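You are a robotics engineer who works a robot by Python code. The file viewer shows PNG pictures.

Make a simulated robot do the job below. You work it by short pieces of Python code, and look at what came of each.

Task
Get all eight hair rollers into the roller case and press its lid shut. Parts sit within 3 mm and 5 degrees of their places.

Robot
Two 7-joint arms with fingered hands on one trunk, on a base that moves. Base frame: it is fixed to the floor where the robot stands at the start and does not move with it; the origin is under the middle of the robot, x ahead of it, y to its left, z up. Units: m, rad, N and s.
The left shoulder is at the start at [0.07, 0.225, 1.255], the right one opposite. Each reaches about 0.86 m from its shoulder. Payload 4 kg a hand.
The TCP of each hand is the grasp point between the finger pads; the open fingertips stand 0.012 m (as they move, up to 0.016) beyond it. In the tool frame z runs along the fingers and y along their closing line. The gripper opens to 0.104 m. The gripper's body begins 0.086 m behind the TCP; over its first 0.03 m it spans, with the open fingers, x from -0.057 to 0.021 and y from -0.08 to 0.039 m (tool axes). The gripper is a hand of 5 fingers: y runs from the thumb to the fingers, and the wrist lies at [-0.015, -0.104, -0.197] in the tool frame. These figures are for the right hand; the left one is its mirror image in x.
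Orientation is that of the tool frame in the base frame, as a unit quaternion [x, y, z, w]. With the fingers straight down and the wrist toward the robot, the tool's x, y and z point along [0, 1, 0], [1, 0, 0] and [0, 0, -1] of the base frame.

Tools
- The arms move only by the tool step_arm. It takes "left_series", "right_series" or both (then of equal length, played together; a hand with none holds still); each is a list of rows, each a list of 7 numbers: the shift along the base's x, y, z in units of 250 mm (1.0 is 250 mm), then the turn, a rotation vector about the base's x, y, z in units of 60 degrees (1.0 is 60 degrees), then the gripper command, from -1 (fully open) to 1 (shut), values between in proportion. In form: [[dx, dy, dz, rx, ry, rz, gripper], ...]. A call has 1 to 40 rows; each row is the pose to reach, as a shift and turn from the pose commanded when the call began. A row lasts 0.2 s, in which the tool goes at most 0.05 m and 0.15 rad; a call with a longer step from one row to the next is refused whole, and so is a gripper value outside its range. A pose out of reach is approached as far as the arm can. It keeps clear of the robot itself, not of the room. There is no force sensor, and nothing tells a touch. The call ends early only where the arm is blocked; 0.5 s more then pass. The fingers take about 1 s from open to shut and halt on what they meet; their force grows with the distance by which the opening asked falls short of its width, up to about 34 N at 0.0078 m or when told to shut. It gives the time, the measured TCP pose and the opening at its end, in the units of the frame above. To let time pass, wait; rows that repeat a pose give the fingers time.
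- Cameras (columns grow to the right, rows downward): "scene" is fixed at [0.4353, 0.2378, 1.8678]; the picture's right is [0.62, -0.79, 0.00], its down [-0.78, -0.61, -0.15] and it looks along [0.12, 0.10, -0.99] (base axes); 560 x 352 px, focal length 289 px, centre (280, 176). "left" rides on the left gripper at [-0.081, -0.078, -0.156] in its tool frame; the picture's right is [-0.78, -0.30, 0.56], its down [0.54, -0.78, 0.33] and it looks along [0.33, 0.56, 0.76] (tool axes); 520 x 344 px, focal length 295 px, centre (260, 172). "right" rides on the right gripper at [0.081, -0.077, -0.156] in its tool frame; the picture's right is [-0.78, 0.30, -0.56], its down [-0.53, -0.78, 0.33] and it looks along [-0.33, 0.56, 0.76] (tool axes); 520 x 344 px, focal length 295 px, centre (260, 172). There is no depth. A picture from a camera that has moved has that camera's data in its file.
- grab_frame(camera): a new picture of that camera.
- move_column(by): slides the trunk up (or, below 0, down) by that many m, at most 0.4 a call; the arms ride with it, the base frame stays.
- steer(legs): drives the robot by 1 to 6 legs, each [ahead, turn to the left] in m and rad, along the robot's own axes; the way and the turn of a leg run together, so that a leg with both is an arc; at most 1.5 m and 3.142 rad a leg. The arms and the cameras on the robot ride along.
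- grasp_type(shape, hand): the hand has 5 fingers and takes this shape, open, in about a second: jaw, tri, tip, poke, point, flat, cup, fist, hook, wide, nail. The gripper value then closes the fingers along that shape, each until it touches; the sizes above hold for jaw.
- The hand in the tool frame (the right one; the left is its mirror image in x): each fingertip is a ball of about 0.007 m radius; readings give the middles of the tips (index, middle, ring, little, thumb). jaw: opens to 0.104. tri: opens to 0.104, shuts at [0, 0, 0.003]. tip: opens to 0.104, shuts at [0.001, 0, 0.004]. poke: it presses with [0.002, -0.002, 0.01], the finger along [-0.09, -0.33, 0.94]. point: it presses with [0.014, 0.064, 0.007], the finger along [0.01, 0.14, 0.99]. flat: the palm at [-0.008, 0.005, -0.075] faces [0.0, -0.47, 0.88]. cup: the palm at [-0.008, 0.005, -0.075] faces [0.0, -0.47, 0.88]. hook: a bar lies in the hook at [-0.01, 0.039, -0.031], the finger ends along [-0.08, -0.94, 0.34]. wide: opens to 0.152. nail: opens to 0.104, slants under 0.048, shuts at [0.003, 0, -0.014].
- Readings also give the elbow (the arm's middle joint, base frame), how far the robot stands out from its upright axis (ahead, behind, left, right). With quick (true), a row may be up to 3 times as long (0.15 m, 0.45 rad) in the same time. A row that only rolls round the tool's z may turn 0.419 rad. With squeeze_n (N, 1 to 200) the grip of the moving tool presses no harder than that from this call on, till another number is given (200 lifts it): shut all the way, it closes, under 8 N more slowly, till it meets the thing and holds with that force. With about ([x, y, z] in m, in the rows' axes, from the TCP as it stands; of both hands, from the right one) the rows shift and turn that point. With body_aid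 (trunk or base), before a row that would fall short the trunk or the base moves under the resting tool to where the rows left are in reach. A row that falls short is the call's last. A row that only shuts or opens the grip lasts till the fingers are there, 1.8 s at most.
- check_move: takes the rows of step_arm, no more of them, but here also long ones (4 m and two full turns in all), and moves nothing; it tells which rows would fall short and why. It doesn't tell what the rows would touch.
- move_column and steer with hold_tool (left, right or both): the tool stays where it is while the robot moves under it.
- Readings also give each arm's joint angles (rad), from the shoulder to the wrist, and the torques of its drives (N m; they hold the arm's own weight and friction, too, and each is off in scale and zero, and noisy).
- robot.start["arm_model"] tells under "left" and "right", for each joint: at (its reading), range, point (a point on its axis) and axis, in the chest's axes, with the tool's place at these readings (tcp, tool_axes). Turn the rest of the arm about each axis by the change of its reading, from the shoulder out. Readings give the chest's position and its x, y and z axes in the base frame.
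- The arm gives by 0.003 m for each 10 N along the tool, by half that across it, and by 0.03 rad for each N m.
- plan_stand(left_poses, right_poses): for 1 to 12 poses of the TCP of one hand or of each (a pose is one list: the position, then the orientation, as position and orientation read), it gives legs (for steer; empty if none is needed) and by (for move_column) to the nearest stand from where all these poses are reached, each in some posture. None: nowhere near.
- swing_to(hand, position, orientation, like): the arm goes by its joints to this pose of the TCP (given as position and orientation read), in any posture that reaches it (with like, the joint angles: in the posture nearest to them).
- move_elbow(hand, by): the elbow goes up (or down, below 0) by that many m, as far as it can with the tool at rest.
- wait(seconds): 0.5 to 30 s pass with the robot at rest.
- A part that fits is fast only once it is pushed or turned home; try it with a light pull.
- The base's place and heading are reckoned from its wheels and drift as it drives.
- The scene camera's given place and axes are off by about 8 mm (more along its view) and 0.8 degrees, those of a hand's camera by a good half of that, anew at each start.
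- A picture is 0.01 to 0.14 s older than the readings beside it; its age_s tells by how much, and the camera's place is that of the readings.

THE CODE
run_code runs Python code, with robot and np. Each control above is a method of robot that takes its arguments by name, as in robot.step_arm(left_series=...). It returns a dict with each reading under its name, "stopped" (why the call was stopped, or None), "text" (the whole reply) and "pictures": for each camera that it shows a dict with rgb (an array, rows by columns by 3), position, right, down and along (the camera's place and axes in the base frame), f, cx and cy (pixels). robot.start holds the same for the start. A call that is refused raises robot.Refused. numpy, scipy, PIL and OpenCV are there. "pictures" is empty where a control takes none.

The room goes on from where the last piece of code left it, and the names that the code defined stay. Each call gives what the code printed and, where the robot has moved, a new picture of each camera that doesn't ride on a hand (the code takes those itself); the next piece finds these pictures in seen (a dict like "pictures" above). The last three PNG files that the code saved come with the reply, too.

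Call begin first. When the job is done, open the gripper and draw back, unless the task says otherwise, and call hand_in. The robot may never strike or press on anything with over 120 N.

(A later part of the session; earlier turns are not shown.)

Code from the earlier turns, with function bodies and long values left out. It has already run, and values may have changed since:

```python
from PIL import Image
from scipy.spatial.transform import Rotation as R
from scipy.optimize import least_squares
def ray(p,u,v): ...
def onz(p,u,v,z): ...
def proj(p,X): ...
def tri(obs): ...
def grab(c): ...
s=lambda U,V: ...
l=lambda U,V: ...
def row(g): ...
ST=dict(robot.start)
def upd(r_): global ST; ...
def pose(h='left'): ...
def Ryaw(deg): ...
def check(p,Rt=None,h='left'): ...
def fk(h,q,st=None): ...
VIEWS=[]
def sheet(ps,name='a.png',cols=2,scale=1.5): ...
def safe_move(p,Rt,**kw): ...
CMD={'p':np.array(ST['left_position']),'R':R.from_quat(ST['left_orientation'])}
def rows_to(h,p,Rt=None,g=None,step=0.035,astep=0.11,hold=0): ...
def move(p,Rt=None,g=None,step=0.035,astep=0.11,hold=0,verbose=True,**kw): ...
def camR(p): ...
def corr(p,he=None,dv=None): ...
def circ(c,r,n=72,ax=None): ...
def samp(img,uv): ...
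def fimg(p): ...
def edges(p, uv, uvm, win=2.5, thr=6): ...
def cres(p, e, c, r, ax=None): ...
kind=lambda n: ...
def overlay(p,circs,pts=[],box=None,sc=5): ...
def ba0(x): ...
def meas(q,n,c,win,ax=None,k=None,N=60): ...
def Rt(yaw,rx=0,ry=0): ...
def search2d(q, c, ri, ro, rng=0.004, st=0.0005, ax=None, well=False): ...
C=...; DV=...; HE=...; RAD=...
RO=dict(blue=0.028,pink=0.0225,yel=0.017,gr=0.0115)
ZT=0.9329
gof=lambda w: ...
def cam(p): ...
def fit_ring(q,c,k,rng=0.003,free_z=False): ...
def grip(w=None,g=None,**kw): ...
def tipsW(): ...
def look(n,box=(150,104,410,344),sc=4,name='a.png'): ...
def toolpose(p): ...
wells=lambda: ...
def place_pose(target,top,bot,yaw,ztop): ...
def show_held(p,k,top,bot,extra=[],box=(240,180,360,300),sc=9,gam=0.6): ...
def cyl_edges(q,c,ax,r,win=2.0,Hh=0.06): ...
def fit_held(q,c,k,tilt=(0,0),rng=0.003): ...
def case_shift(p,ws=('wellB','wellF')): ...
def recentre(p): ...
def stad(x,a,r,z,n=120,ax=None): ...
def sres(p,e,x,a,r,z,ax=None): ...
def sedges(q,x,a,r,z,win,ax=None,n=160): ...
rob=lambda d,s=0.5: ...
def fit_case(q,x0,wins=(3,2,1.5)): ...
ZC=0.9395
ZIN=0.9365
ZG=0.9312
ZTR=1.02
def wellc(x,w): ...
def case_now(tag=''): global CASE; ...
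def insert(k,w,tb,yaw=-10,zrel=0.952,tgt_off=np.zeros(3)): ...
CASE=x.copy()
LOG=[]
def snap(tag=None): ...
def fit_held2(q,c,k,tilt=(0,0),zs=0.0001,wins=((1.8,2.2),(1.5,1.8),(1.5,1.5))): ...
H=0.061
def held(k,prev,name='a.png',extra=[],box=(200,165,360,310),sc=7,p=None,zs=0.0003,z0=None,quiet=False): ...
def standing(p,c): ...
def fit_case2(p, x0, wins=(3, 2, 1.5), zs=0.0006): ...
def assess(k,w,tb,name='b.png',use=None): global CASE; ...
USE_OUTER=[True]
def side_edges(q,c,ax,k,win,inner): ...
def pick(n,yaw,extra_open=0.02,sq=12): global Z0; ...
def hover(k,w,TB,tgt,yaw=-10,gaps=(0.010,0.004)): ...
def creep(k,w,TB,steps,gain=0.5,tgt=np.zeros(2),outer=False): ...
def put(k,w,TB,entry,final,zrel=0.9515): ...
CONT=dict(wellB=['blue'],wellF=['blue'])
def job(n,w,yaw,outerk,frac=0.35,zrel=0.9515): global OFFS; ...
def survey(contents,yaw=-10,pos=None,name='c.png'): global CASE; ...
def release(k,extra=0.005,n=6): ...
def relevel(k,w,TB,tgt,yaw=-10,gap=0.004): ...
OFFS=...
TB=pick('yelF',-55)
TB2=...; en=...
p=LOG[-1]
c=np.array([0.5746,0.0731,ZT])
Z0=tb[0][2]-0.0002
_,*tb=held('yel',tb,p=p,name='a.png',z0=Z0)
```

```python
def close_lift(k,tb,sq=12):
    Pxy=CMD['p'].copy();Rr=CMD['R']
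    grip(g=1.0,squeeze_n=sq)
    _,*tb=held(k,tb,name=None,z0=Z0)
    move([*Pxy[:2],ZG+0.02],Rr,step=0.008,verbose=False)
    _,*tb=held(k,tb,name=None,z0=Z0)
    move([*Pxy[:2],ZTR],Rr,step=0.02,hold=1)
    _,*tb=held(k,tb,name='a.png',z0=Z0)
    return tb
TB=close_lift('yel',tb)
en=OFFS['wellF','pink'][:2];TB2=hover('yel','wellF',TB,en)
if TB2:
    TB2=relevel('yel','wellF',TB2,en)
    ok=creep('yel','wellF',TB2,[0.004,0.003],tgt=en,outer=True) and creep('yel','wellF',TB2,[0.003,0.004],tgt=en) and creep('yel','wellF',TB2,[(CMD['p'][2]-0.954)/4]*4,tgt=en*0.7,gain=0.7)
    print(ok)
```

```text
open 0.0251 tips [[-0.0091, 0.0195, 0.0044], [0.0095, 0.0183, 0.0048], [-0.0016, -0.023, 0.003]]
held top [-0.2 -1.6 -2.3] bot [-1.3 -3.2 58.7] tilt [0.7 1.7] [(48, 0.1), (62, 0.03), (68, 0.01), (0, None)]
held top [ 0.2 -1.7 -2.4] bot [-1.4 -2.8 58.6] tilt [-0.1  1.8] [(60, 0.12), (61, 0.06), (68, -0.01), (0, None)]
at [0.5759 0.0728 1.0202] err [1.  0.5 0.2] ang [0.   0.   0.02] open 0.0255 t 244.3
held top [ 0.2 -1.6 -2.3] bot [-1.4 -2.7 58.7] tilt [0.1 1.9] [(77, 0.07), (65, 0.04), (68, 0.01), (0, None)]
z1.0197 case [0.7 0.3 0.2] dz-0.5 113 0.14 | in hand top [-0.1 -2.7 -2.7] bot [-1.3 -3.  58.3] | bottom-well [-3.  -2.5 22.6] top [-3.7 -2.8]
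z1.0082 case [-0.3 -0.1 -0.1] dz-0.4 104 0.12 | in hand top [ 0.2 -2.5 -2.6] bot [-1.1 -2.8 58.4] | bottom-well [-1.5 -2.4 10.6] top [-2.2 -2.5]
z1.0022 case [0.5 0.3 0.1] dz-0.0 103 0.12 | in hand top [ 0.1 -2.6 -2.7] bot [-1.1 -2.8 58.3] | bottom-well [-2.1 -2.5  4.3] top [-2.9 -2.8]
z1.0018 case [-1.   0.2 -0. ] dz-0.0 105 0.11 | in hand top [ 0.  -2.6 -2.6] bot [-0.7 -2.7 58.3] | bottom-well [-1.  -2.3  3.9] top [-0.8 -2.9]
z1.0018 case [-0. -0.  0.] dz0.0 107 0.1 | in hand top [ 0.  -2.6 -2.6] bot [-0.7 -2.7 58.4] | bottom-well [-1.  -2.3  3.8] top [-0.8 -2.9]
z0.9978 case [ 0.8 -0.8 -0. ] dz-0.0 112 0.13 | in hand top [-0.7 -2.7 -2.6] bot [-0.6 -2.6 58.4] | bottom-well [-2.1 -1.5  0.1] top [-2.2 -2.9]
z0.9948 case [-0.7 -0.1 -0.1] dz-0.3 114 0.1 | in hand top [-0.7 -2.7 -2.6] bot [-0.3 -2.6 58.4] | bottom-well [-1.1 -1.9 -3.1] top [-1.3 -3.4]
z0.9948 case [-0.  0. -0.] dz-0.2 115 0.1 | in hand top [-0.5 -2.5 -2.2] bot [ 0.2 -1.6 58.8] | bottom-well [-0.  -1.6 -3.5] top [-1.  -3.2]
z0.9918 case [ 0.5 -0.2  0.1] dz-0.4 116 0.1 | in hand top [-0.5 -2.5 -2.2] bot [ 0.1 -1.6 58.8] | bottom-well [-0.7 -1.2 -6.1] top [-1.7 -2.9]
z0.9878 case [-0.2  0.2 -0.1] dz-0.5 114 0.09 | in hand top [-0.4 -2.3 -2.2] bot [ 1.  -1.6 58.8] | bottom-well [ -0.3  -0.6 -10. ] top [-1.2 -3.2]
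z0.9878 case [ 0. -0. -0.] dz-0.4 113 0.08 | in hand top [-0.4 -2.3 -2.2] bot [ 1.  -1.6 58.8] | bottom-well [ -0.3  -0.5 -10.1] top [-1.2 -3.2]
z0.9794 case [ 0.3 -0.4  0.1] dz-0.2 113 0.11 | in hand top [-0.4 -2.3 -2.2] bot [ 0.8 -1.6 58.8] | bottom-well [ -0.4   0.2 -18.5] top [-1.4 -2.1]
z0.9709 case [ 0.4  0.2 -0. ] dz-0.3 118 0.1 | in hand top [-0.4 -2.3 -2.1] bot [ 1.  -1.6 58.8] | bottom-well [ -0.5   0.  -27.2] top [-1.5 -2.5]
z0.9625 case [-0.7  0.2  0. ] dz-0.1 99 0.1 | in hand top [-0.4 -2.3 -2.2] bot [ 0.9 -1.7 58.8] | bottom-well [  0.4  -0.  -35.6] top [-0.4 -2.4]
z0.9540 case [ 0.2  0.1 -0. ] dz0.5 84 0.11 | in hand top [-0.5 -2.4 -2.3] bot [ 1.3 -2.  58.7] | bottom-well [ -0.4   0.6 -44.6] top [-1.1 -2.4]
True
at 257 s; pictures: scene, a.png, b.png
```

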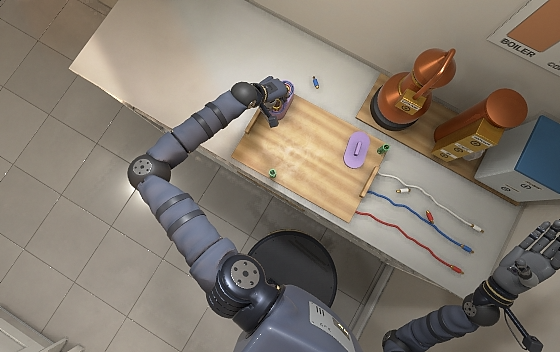

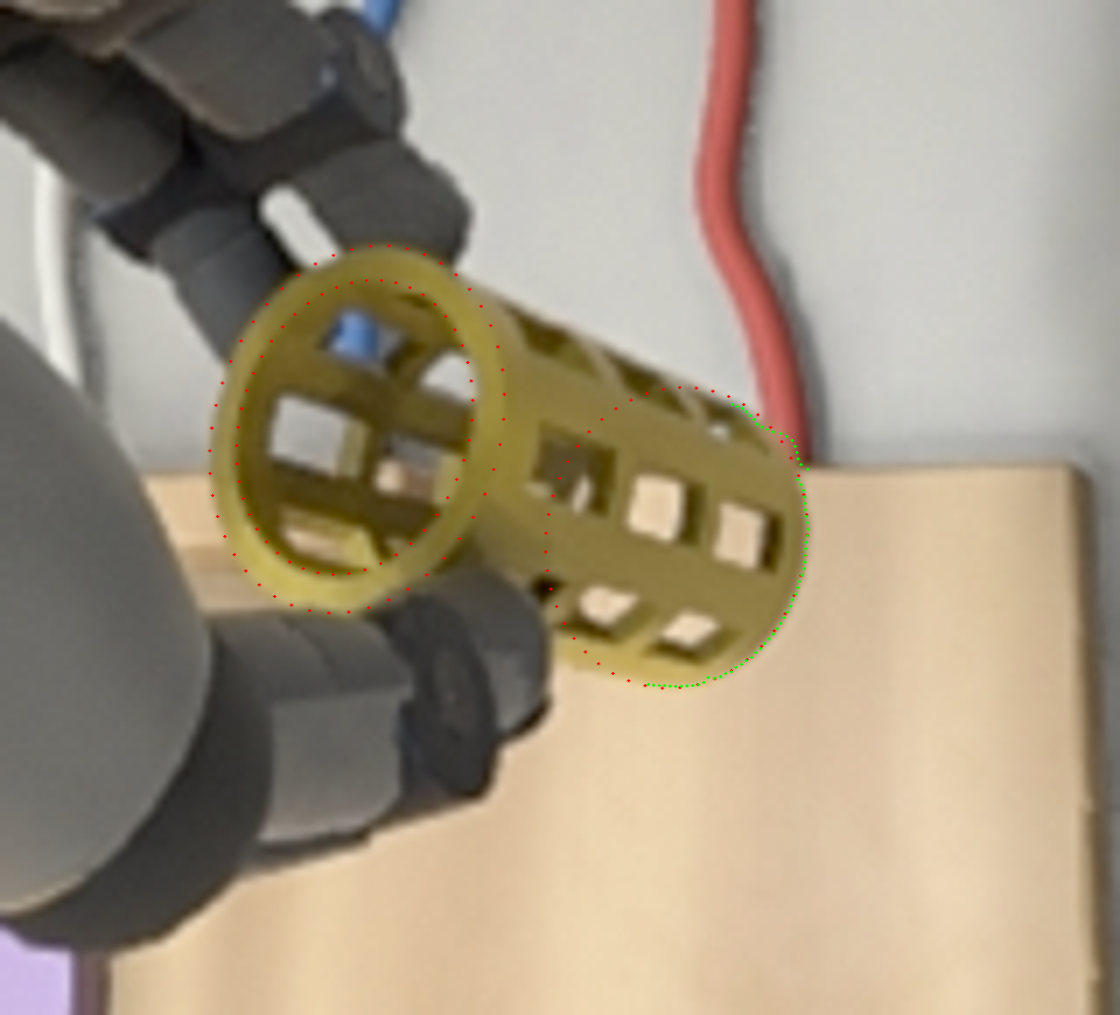

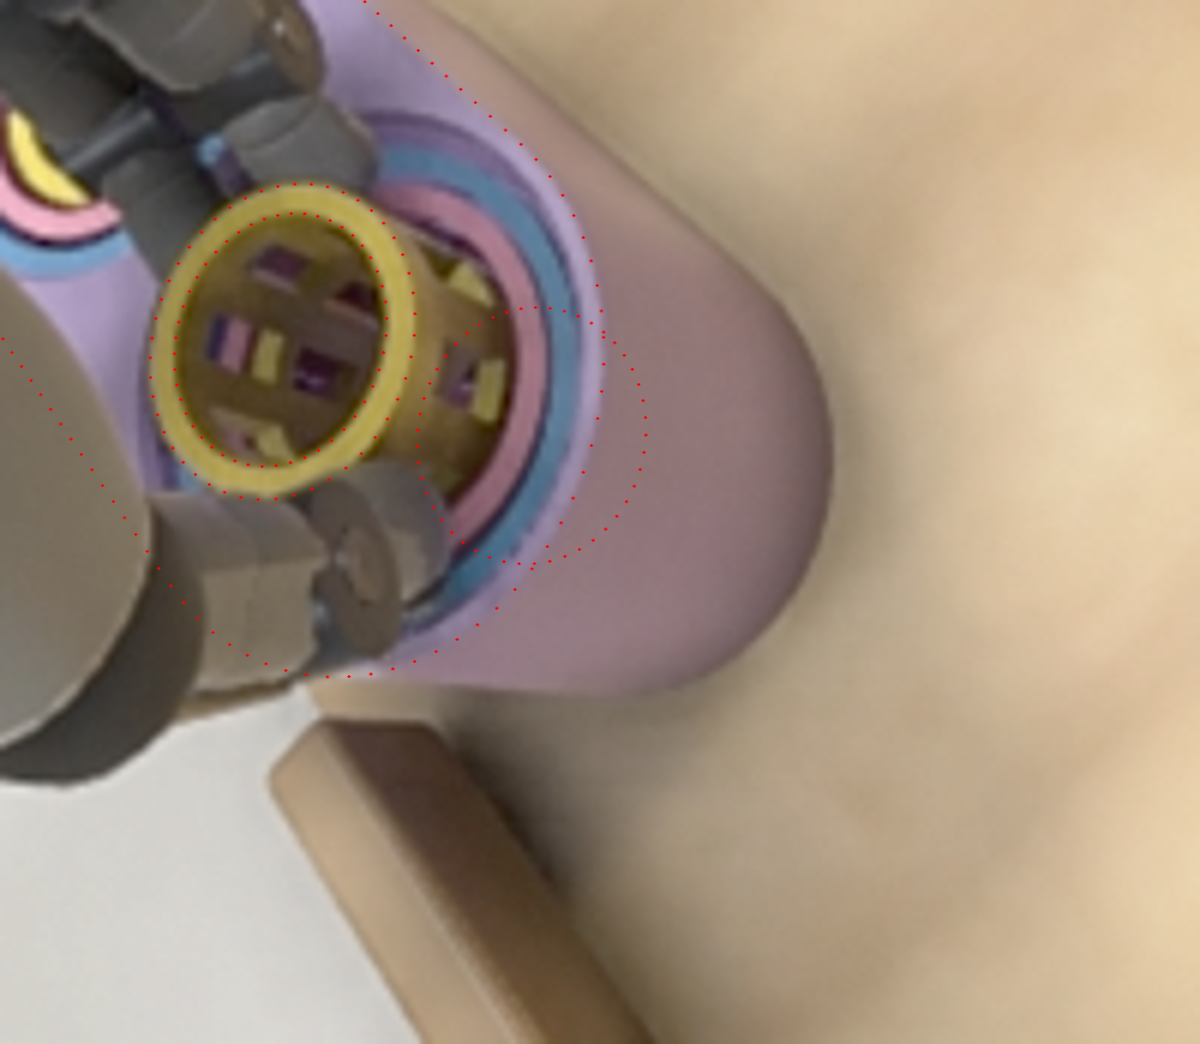

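```python
def ring_in_case(a,w,k,off0):
    p=a['p'];q=cam(p);x,e,md=fit_case2(p,CASE);W=wellc(x,w);c=np.r_[W[:2]+off0,ZIN+x[3]]
    for win in (1.8,1.4):
        ri,ro=RAD[k];N=120;ang=np.linspace(0,2*np.pi,N,endpoint=False);d=q['position'][:2]-c[:2];d/=np.linalg.norm(d)
        near=(np.cos(ang)*d[0]+np.sin(ang)*d[1])>-0.2
        um=proj(q,circ(c,(ri+ro)/2,N))[near]
        ee=[edges(q,proj(q,circ(c,r,N))[near],um,win) for r in (ri,ro)]
        o=least_squares(lambda y:np.concatenate([rob(cres(q,e,np.r_[y,c[2]],r),0.4) for e,r in zip(ee,RAD[k]) if len(e)]),c[:2],x_scale=0.001);c=np.r_[o.x,c[2]]
    return c[:2]-W[:2],len(o.fun),float(np.median(abs(o.fun)))
USE_OUTER[0]=False
a=assess('yel','wellF',TB2);po,nn,md=ring_in_case(a,'wellF','pink',OFFS['wellF','pink'][:2]);print('pink',np.round(po*1000,1),nn,md)
P0=CMD['p'].copy();u=np.array([0.6,0.8,0])
for i in range(1,6):
    move(P0+u*0.001*i+[0,0,0.0005],CMD['R'],hold=1,verbose=False)
    a=assess('yel','wellF',TB2);po,nn,md=ring_in_case(a,'wellF','pink',po);print('pink',np.round(po*1000,1),nn,round(md,2))
    if np.linalg.norm(po)<0.001 or np.linalg.norm(a['dC'][:2])>2: break
```

```text
z0.9540 case [ 0. -0.  0.] dz0.5 85 0.08 | in hand top [-0.5 -2.4 -2.3] bot [ 1.3 -2.  58.7] | bottom-well [ -0.4   0.6 -44.6] top [-1.1 -2.3]
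pink [-1.4 -1.8] 93 0.10512305604787762
z0.9545 case [-0.2 -0.3 -0. ] dz0.0 86 0.1 | in hand top [-0.4 -2.4 -2.3] bot [ 0.9 -2.  58.7] | bottom-well [  0.3   1.3 -43.9] top [-0.4 -1.3]
pink [-1.2 -1.2] 89 0.1
z0.9545 case [-0.2  0.1  0. ] dz-0.0 90 0.08 | in hand top [-0.4 -2.4 -2.3] bot [ 0.8 -1.9 58.7] | bottom-well [  1.1   1.9 -43.8] top [ 0.4 -0.5]
pink [-0.5 -0.2] 90 0.15
at 258 s; pictures: scene, b.png
```

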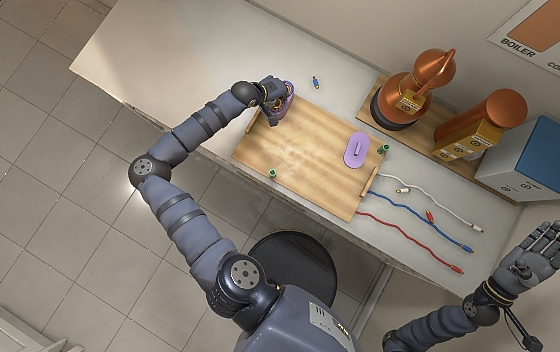

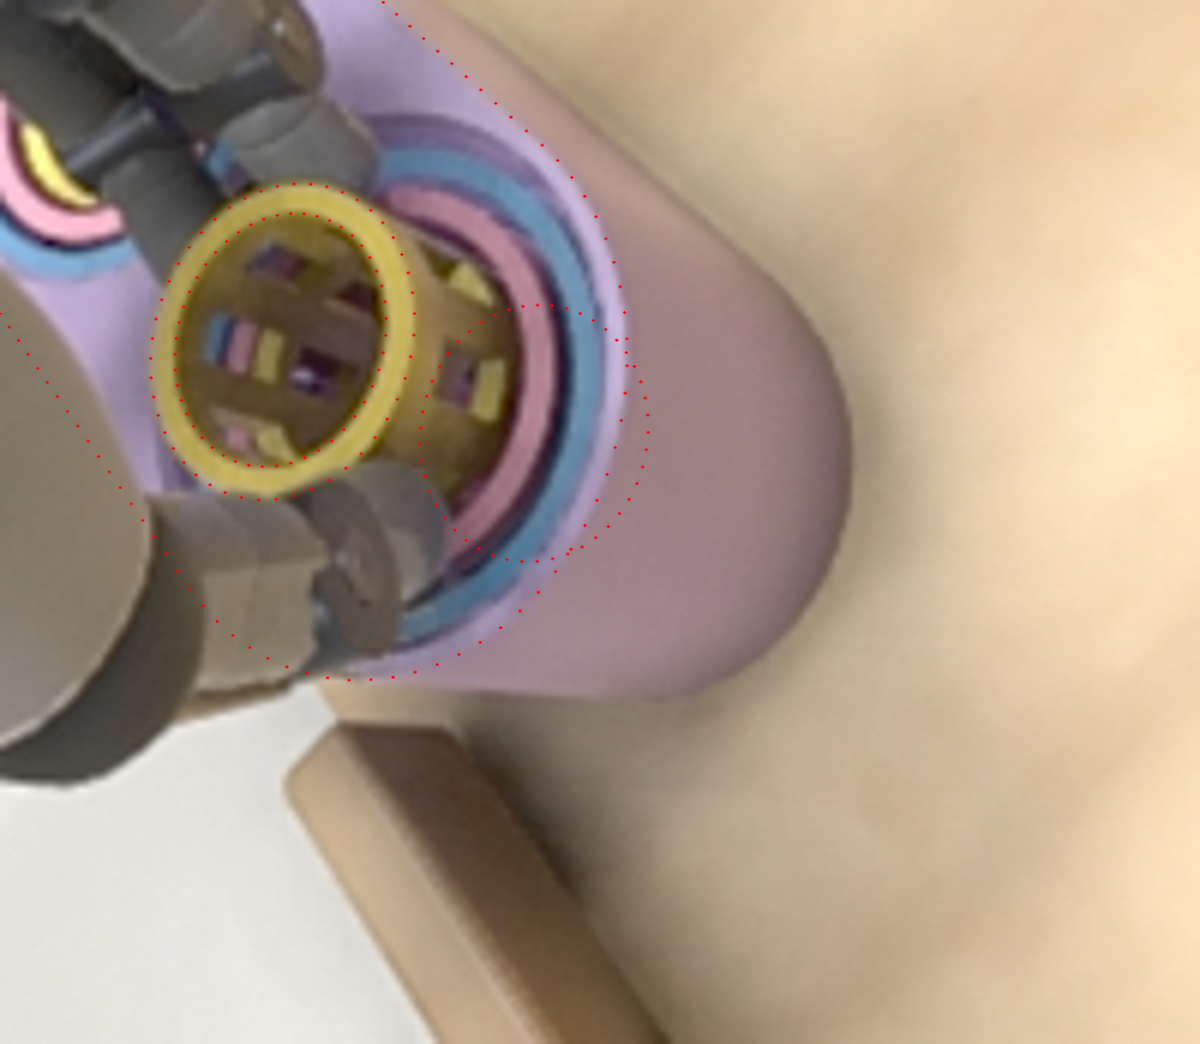

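```python
def straighten(k,w,a,tgt,gain=0.8):
    # turn the hand about the roller's top so that it hangs upright, top over tgt
    ax=(a['dt']-a['db']);ax/=np.linalg.norm(ax);v=np.cross(ax,[0,0,1.])*gain
    P=CMD['p'].copy();P[:2]+=tgt-a['dt'][:2]
    move(P,R.from_rotvec(v)*CMD['R'],hold=1,astep=0.015,verbose=False)
    return assess(k,w,[a['top'],a['bot']])
a=straighten('yel','wellF',a,np.array([0.0007,0.0]))
po,nn,md=ring_in_case(a,'wellF','pink',po);print('pink',np.round(po*1000,1),nn,round(md,2))
release('yel',n=8);case_now('released');CONT['wellF'].append('yel');OFFS=survey(CONT)
```

```text
z0.9545 case [-0.1  0.3 -0. ] dz0.1 88 0.08 | in hand top [ 0.3 -2.5 -2.3] bot [ 0.9 -1.9 58.7] | bottom-well [  1.3   0.2 -43.8] top [0.8 0.6]
pink [-0.3 -0.1] 89 0.12
 released 0.0397 261.2
 case released [ 0.2 -0.   0.1] 88 0.07
 case [0.3 0.6 0.1] -0.6 154 0.09
wellB blue [0.1 1.5] |1.5| 124 0.1
wellB pink [-0.6  1.2] |1.3| 173 0.23
wellB yel [-2.3  0.2] |2.3| 178 0.16
wellF blue [-0.9  0. ] |0.9| 102 0.1
wellF pink [-0.2  0.1] |0.2| 125 0.18
wellF yel [0.  0.7] |0.7| 180 0.13
at 263 s; pictures: scene, b.png, c.png
```

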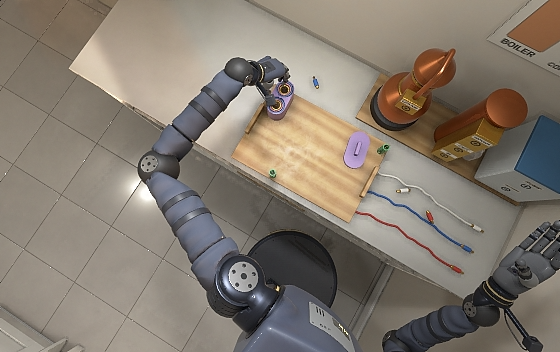

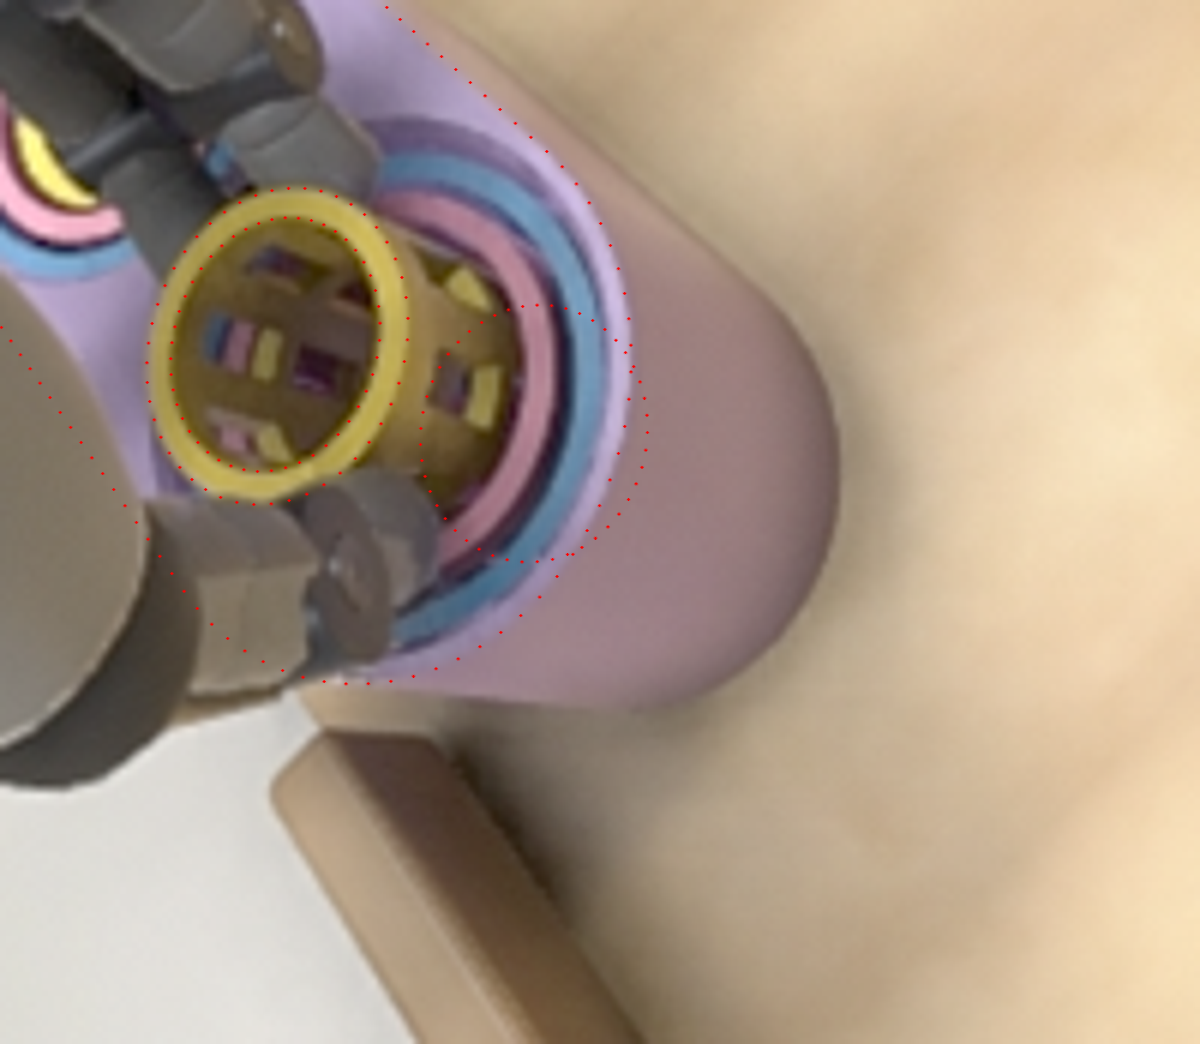

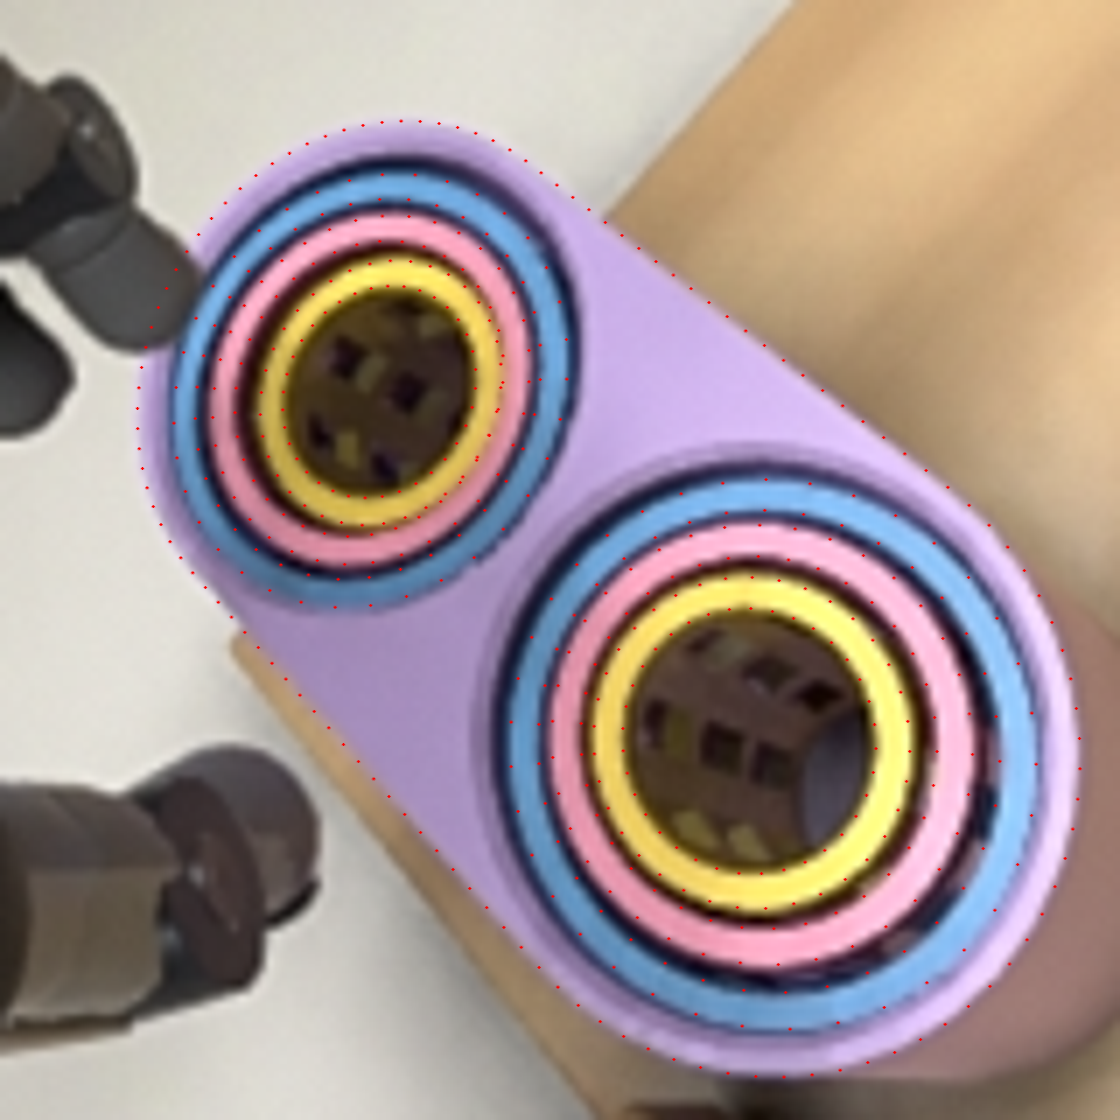

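```python
def pick(n,yaw,extra_open=0.02,sq=10):
    global Z0
    k=kind(n);USE_OUTER[0]=True
    if CMD['p'][2]<0.995: move([*CMD['p'][:2],1.0],CMD['R'],step=0.02,verbose=False)
    if not safe_move([*C[n][:2],1.0],Ryaw(yaw),g=gof(2*RO[k]+extra_open),verbose=False): return None
    if not safe_move([*C[n][:2],0.957],Ryaw(yaw),step=0.02,hold=1,verbose=False): return None
    p=snap();tb=standing(p,C[n]);q=cam(p)
    c,ax,info,ee=fit_held2(q,C[n],k);print(n,np.round((c-C[n])*1000,1),np.round(np.degrees(ax.as_rotvec()),1),info)
    Image.fromarray(overlay(q,[circ(c,r) for r in RAD[k]]+[tipsW()],box=(190,144,370,324),sc=6)).save('a.png')
    if np.linalg.norm(c-C[n])>0.002 or info[0][0]+info[1][0]<90 or ax.magnitude()>0.03: print('not where expected');return None
    c=(c*2+C[n])/3
    Pxy=c-Ryaw(yaw).apply([0.0002,-0.0005,0])
    move([*Pxy[:2],ZG],Ryaw(yaw),step=0.012,hold=1,verbose=False)
    p=snap();tb0=standing(p,c);Z0=tb0[0][2]-0.0002
    _,*tb=held(k,tb0,p=p,name='a.png',z0=Z0)
    if np.linalg.norm(tb[0]-tb0[0])>0.002 or np.linalg.norm(tb[1]-tb0[1])>0.0025: print('moved');return None
    return close_lift(k,tb,sq)
TB=pick('grF',-30)
if TB:
    en=OFFS['wellB','yel'][:2];TB2=hover('gr','wellB',TB,en)
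```

```text
grF [ 1.4 -0.1 -0. ] [0.1 0.4 0. ] [(87, 0.16), (75, -0.22), (70, -0.02), (0, None)]
held top [-0.1 -1.1 -2.1] bot [ 0.  -1.3 58.9] tilt [0.1 0.4] [(85, 0.13), (69, -0.2), (70, -0.02), (0, None)]
open 0.0163 tips [[-0.0089, 0.0151, 0.0042], [0.009, 0.0136, 0.0037], [-0.0004, -0.017, 0.0032]]
held top [-0.1  0.7 -2.2] bot [-0.  -2.1 58.7] tilt [1.3 2.4] [(74, 0.14), (58, -0.16), (70, -0.01), (0, None)]
held top [ 0.4  0.4 -2.4] bot [-0.9 -1.7 58.6] tilt [-0.2  2.6] [(72, 0.16), (61, -0.07), (71, -0.03), (0, None)]
at [0.5268 0.3563 1.0208] err [ 1.1 -0.9  0.8] ang [-0.17  0.3   0.  ] open 0.0147 t 271.9
held top [ 0.3  0.2 -2.3] bot [ 0.6 -2.4 58.7] tilt [1.4 2.2] [(69, 0.1), (63, -0.08), (70, -0.02), (0, None)]
z1.0197 case [ 0.  -0.7 -0.2] dz-0.7 121 0.12 | in hand top [ 0.4  0.1 -2.5] bot [ 0.1 -2.8 58.4] | bottom-well [-3.2  0.2 22.4] top [-2.4  1. ]
z1.0082 case [-0.5  0.   0.1] dz-0.3 116 0.11 | in hand top [ 0.2 -0.  -2.5] bot [ 0.4 -2.7 58.5] | bottom-well [-2.   0.4 10.1] top [-1.4  0.8]
z1.0022 case [-0.1 -0.7 -0.1] dz-0.3 113 0.09 | in hand top [ 0.2 -0.  -2.5] bot [ 0.4 -2.6 58.5] | bottom-well [-2.   0.9  4.3] top [-1.6  1.3]
at 276 s; pictures: scene, a.png, b.png
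```

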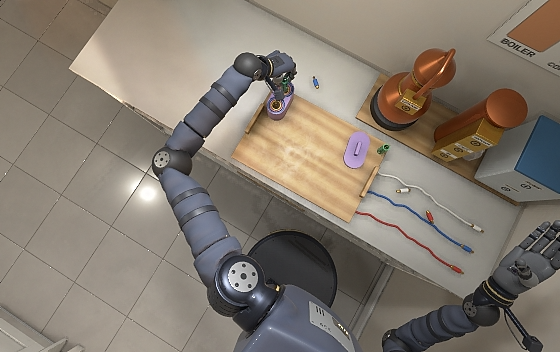

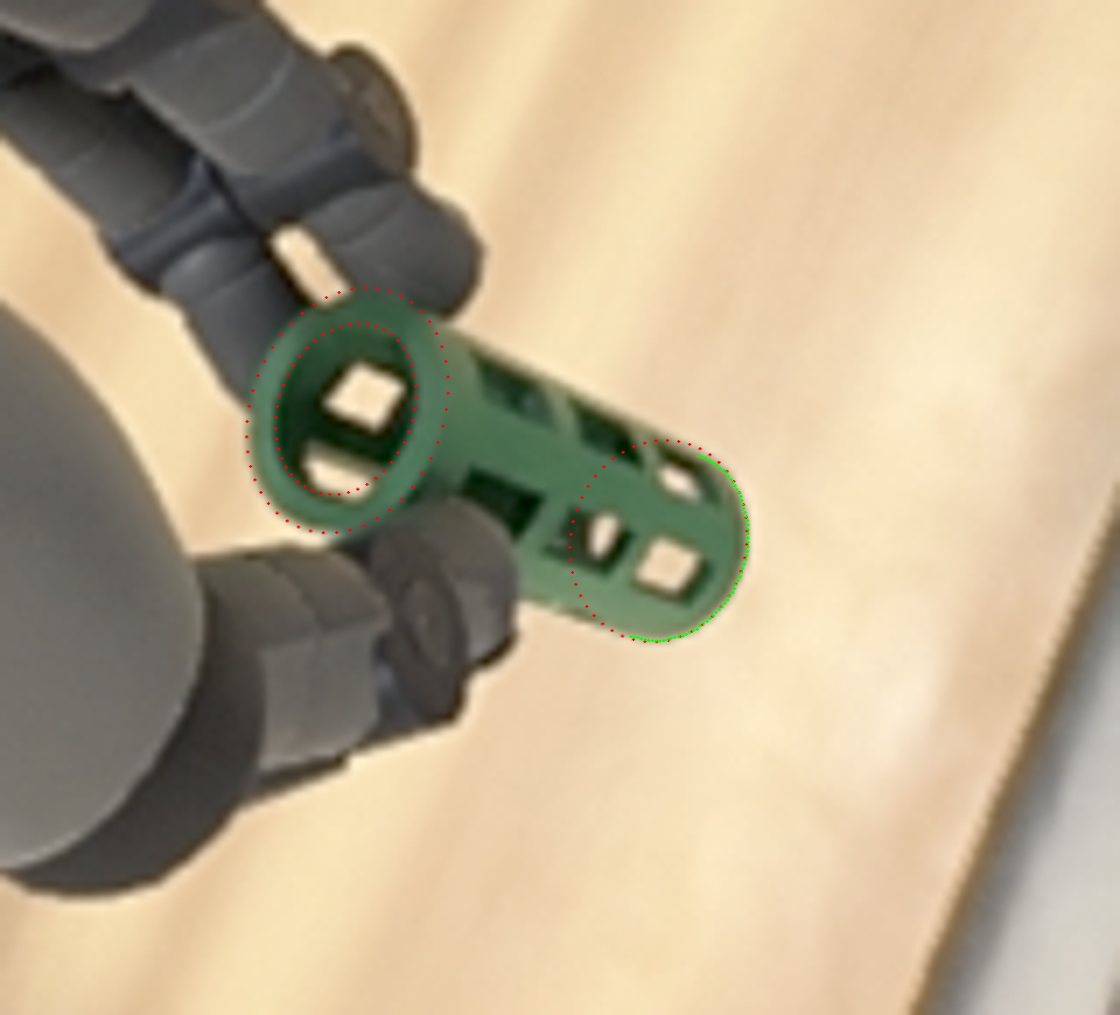

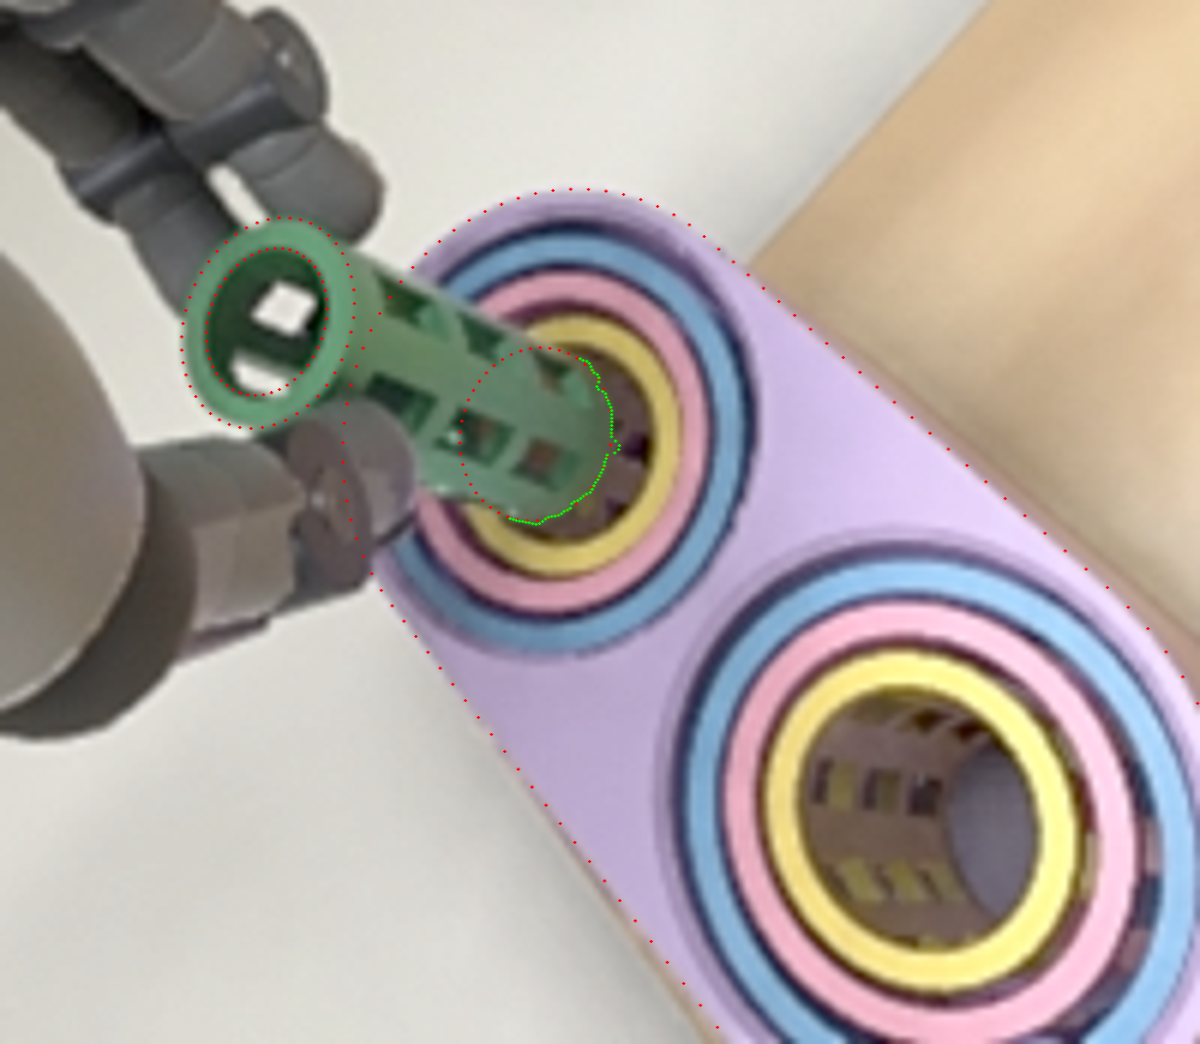

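```python
ok=creep('gr','wellB',TB2,[0.004,0.003],tgt=en,outer=True) and creep('gr','wellB',TB2,[0.003,0.004],tgt=en) and creep('gr','wellB',TB2,[(CMD['p'][2]-0.953)/4]*4,tgt=en*0.7,gain=0.7)
print(ok)
if ok:
    a=assess('gr','wellB',TB2);po,nn,md=ring_in_case(a,'wellB','yel',en);print('yel',np.round(po*1000,1),nn,md)
    P0=CMD['p'].copy();u=np.array([1.0,0.0,0])
    for i in range(1,6):
        move(P0+u*0.001*i,CMD['R'],hold=1,verbose=False)
        a=assess('gr','wellB',TB2);po,nn,md=ring_in_case(a,'wellB','yel',po);print('yel',np.round(po*1000,1),nn,round(md,2))
        if po[0]>-0.0006 or np.linalg.norm(a['dC'][:2])>2: break
```

```text
z1.0022 case [-0.  -0.   0.1] dz-0.2 113 0.1 | in hand top [ 0.2 -0.  -2.5] bot [ 0.4 -2.6 58.5] | bottom-well [-2.   0.9  4.3] top [-1.6  1.3]
z0.9982 case [ 0.1  0.8 -0.1] dz-0.5 111 0.08 | in hand top [ 0.2 -0.  -2.5] bot [ 0.4 -2.7 58.5] | bottom-well [-2.3 -0.3  0.4] top [-1.8  0.1]
z0.9952 case [-0.  -0.1  0.2] dz-0.2 109 0.08 | in hand top [ 0.2 -0.3 -2.4] bot [ 0.6 -2.4 58.6] | bottom-well [-1.9  0.1 -2.8] top [-1.9  0.3]
z0.9952 case [ 0.  0. -0.] dz-0.3 109 0.08 | in hand top [ 0.3 -0.1 -2.2] bot [ 0.5 -1.3 58.8] | bottom-well [-0.8 -0.1 -2.9] top [-1.8  0.4]
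z0.9922 case [ 0.3 -0.1  0. ] dz-0.2 109 0.12 | in hand top [-0.2 -0.6 -2.1] bot [ 1.  -1.1 58.9] | bottom-well [-0.8  0.4 -6.1] top [-2.6  0.2]
z0.9882 case [-0.3  0.2 -0.2] dz-0.2 106 0.09 | in hand top [ 0.  -0.5 -2.1] bot [ 0.7 -1.3 58.9] | bottom-well [-0.4  0.2 -9.8] top [-1.9  0.4]
z0.9882 case [0. 0. 0.] dz-0.2 106 0.09 | in hand top [ 0.  -0.5 -2.1] bot [ 0.7 -1.3 58.9] | bottom-well [-0.4  0.2 -9.8] top [-1.9  0.4]
z0.9794 case [ 0.4 -0.1  0.1] dz-0.2 102 0.09 | in hand top [-0.1 -0.7 -2.3] bot [-0.1 -0.8 58.7] | bottom-well [  0.   -0.5 -18.8] top [-2.1  0.5]
z0.9706 case [-0.7 -0.2  0. ] dz-0.5 97 0.1 | in hand top [-0.1 -0.8 -2.3] bot [ 0.1 -1.  58.7] | bottom-well [  1.   -0.2 -26.9] top [-1.   0.6]
z0.9618 case [0.1 0.3 0.1] dz-0.4 99 0.11 | in hand top [-0.  -0.8 -2.4] bot [ 0.7 -1.1 58.6] | bottom-well [  0.5   0.  -36. ] top [-1.3  0.2]
z0.9530 case [-0.3  0.1 -0.1] dz-0.7 97 0.12 | in hand top [-0.1 -0.7 -2.4] bot [ 0.5 -0.9 58.6] | bottom-well [  1.   -0.2 -44.6] top [-1.   0.3]
True
z0.9530 case [ 0.  0. -0.] dz-0.7 97 0.11 | in hand top [-0.1 -0.7 -2.4] bot [ 0.6 -1.  58.6] | bottom-well [  1.   -0.1 -44.6] top [-1.   0.3]
yel [-0.8 -0. ] 75 0.12396208589434939
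z0.9530 case [ 1.1  0.  -0. ] dz-0.7 96 0.1 | in hand top [-0.1 -0.7 -2.4] bot [ 0.4 -0.9 58.6] | bottom-well [  0.9  -0.3 -44.6] top [-1.2  0.2]
yel [-0.8 -0. ] 75 0.13
z0.9530 case [-0.4 -0.3  0. ] dz-0.1 96 0.1 | in hand top [-0.  -0.7 -2.3] bot [ 0.5 -1.  58.7] | bottom-well [  2.3   0.1 -44.9] top [0.3 0.6]
yel [ 0.2 -0. ] 85 0.17
at 284 s; pictures: scene, b.png
```

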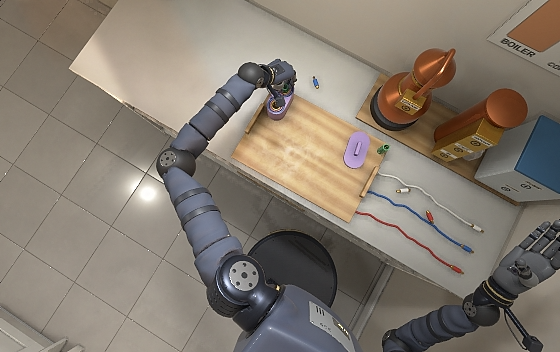

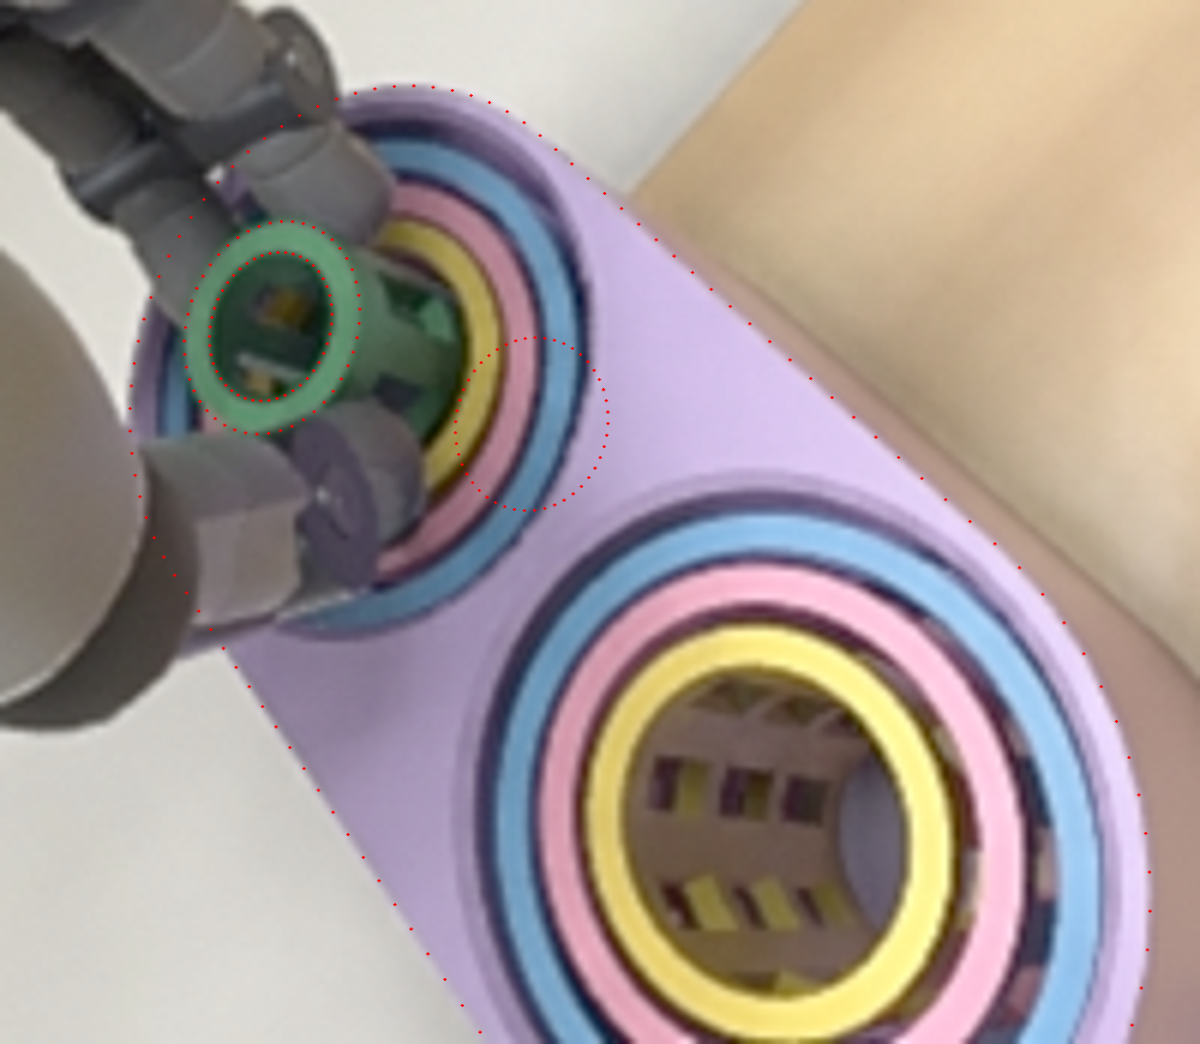

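```python
a=straighten('gr','wellB',a,np.array([0.0005,0.0002]),gain=0.9)
po,nn,md=ring_in_case(a,'wellB','yel',po);print('yel',np.round(po*1000,1),nn,round(md,2))
release('gr',n=8);case_now('released');CONT['wellB'].append('gr');OFFS=survey(CONT)
```

```text
z0.9530 case [-0.6  0.7  0.1] dz-0.7 94 0.09 | in hand top [-0.4 -0.7 -2.4] bot [ 0.2 -0.6 58.6] | bottom-well [  1.8  -1.  -44.6] top [ 1.1 -1. ]
yel [ 0.4 -0.1] 76 0.2
 released 0.0273 287.0
 case released [ 0.1 -0.5 -0.1] 94 0.2
 case [ 0.2 -0.7 -0.2] -0.1 152 0.09
wellB blue [-0.1  1.5] |1.5| 145 0.24
wellB pink [-0.3  1.1] |1.2| 170 0.17
wellB yel [0.  0.4] |0.4| 180 0.12
wellB gr [0.4 2.5] |2.5| 178 0.12
wellF blue [-1.  -0.1] |1.0| 111 0.1
wellF pink [-0.3  0.1] |0.3| 132 0.18
wellF yel [-0.1  0.6] |0.6| 156 0.19
at 289 s; pictures: scene, b.png, c.png
```

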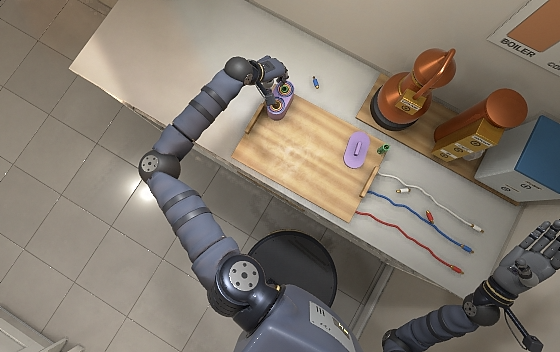

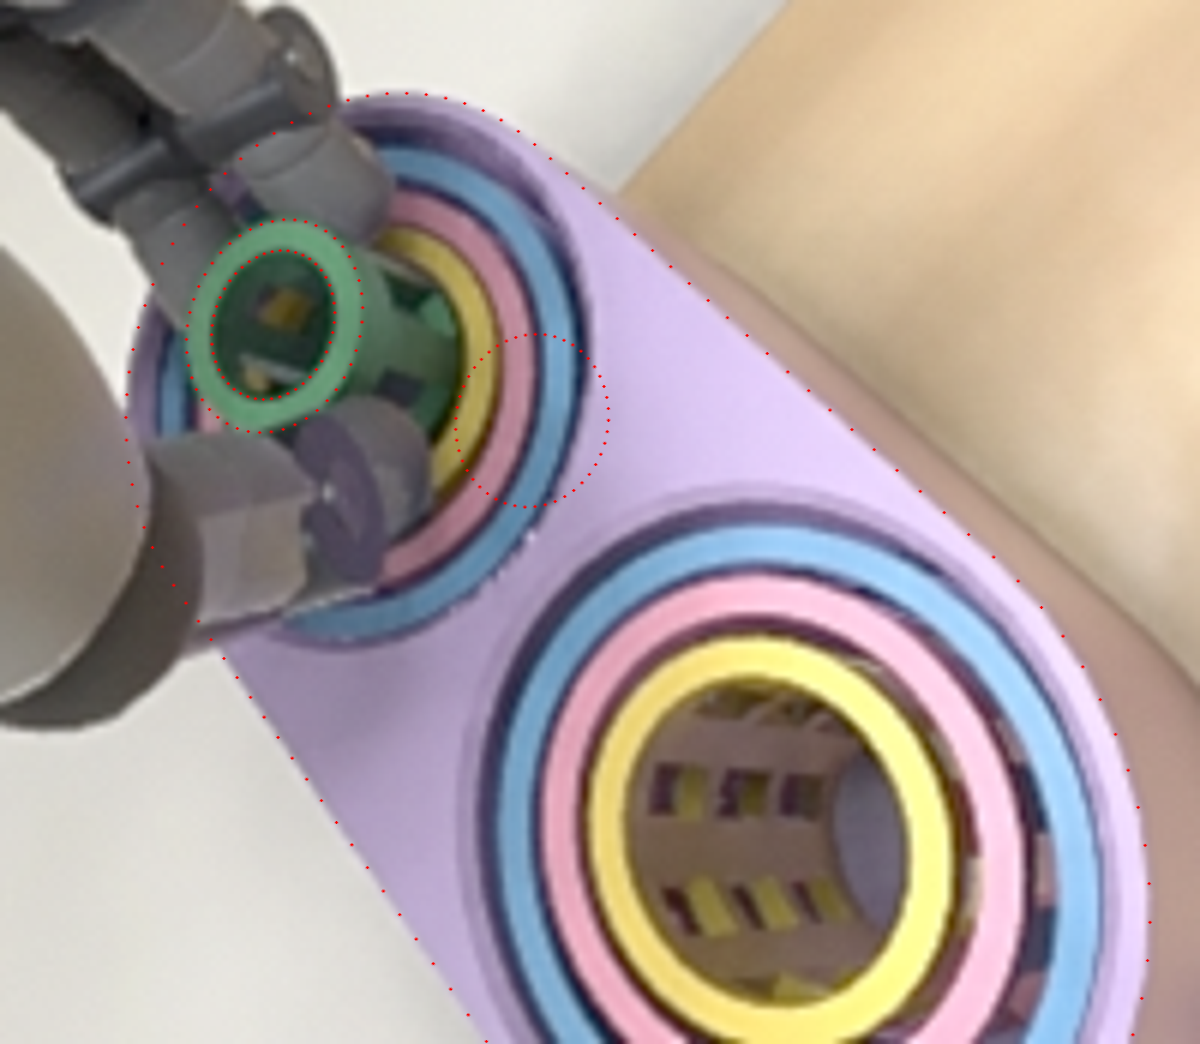

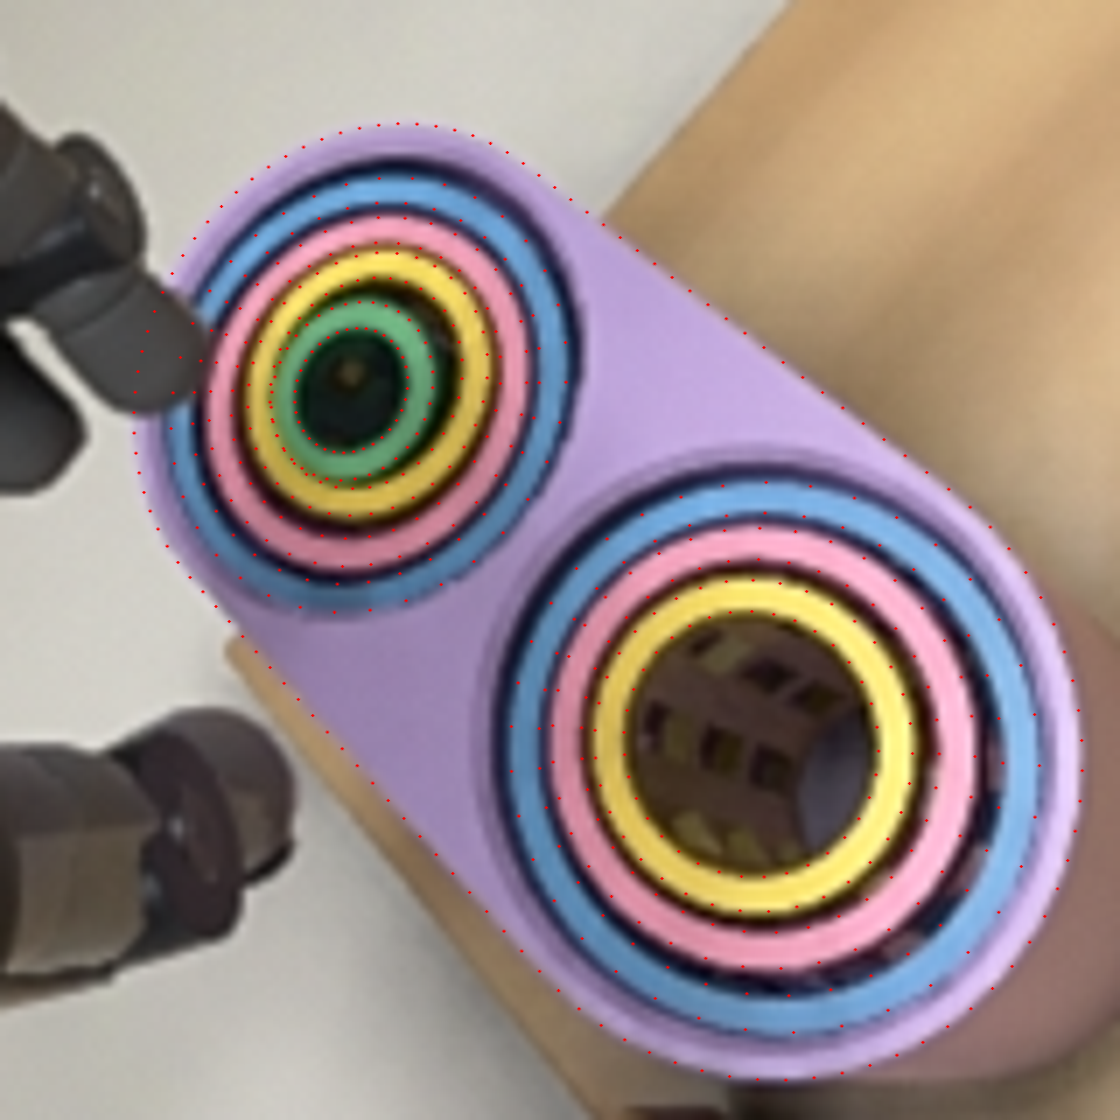

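```python
qv=lambda i:corr(VIEWS[i],HE,DV[i])
for nm,o in dict(jack=[(qv(8),68/1.5,149/1.5),(qv(10),122/1.5,98/1.5),(qv(11),134/1.5,173/1.5)],
  cornerTop=[(qv(10),72/1.5,15/1.5),(qv(11),70/1.5,77/1.5)],
  cornerR=[(qv(8),109/1.5,134/1.5),(qv(10),167/1.5,72/1.5),(qv(11),191/1.5,142/1.5)],
  cornerB=[(qv(8),76/1.5,198/1.5),(qv(10),126/1.5,155/1.5)]).items():
    print(nm,tri(o))
print(check([*C['grB'][:2],1.0],Ryaw(-50)))
```

```text
jack (array([0.90644026, 0.15425809, 1.07361235]), [array([0.3, 0.4]), array([-0.5, -0.1]), array([ 0.1, -0.6])])
cornerTop (array([0.91532536, 0.1261521 , 1.11200952]), [array([-0.1,  0.1]), array([ 0.1, -0.2])])
cornerR (array([0.88846128, 0.1294342 , 1.06177103]), [array([-1.7, -1.6]), array([1.1, 2.4]), array([ 0.9, -0.4])])
cornerB (array([0.89789438, 0.18597517, 1.05762254]), [array([-1.1, -0.9]), array([1.3, 1.2])])
every row is in reach
left fingertips at the last pose, as now bent (base frame): [[0.839, 0.091, 0.996], [0.853, 0.101, 0.996], [0.848, 0.134, 1.056], [0.855, 0.142, 1.062], [0.818, 0.131, 0.997]]
at 289 s; pictures: scene
```

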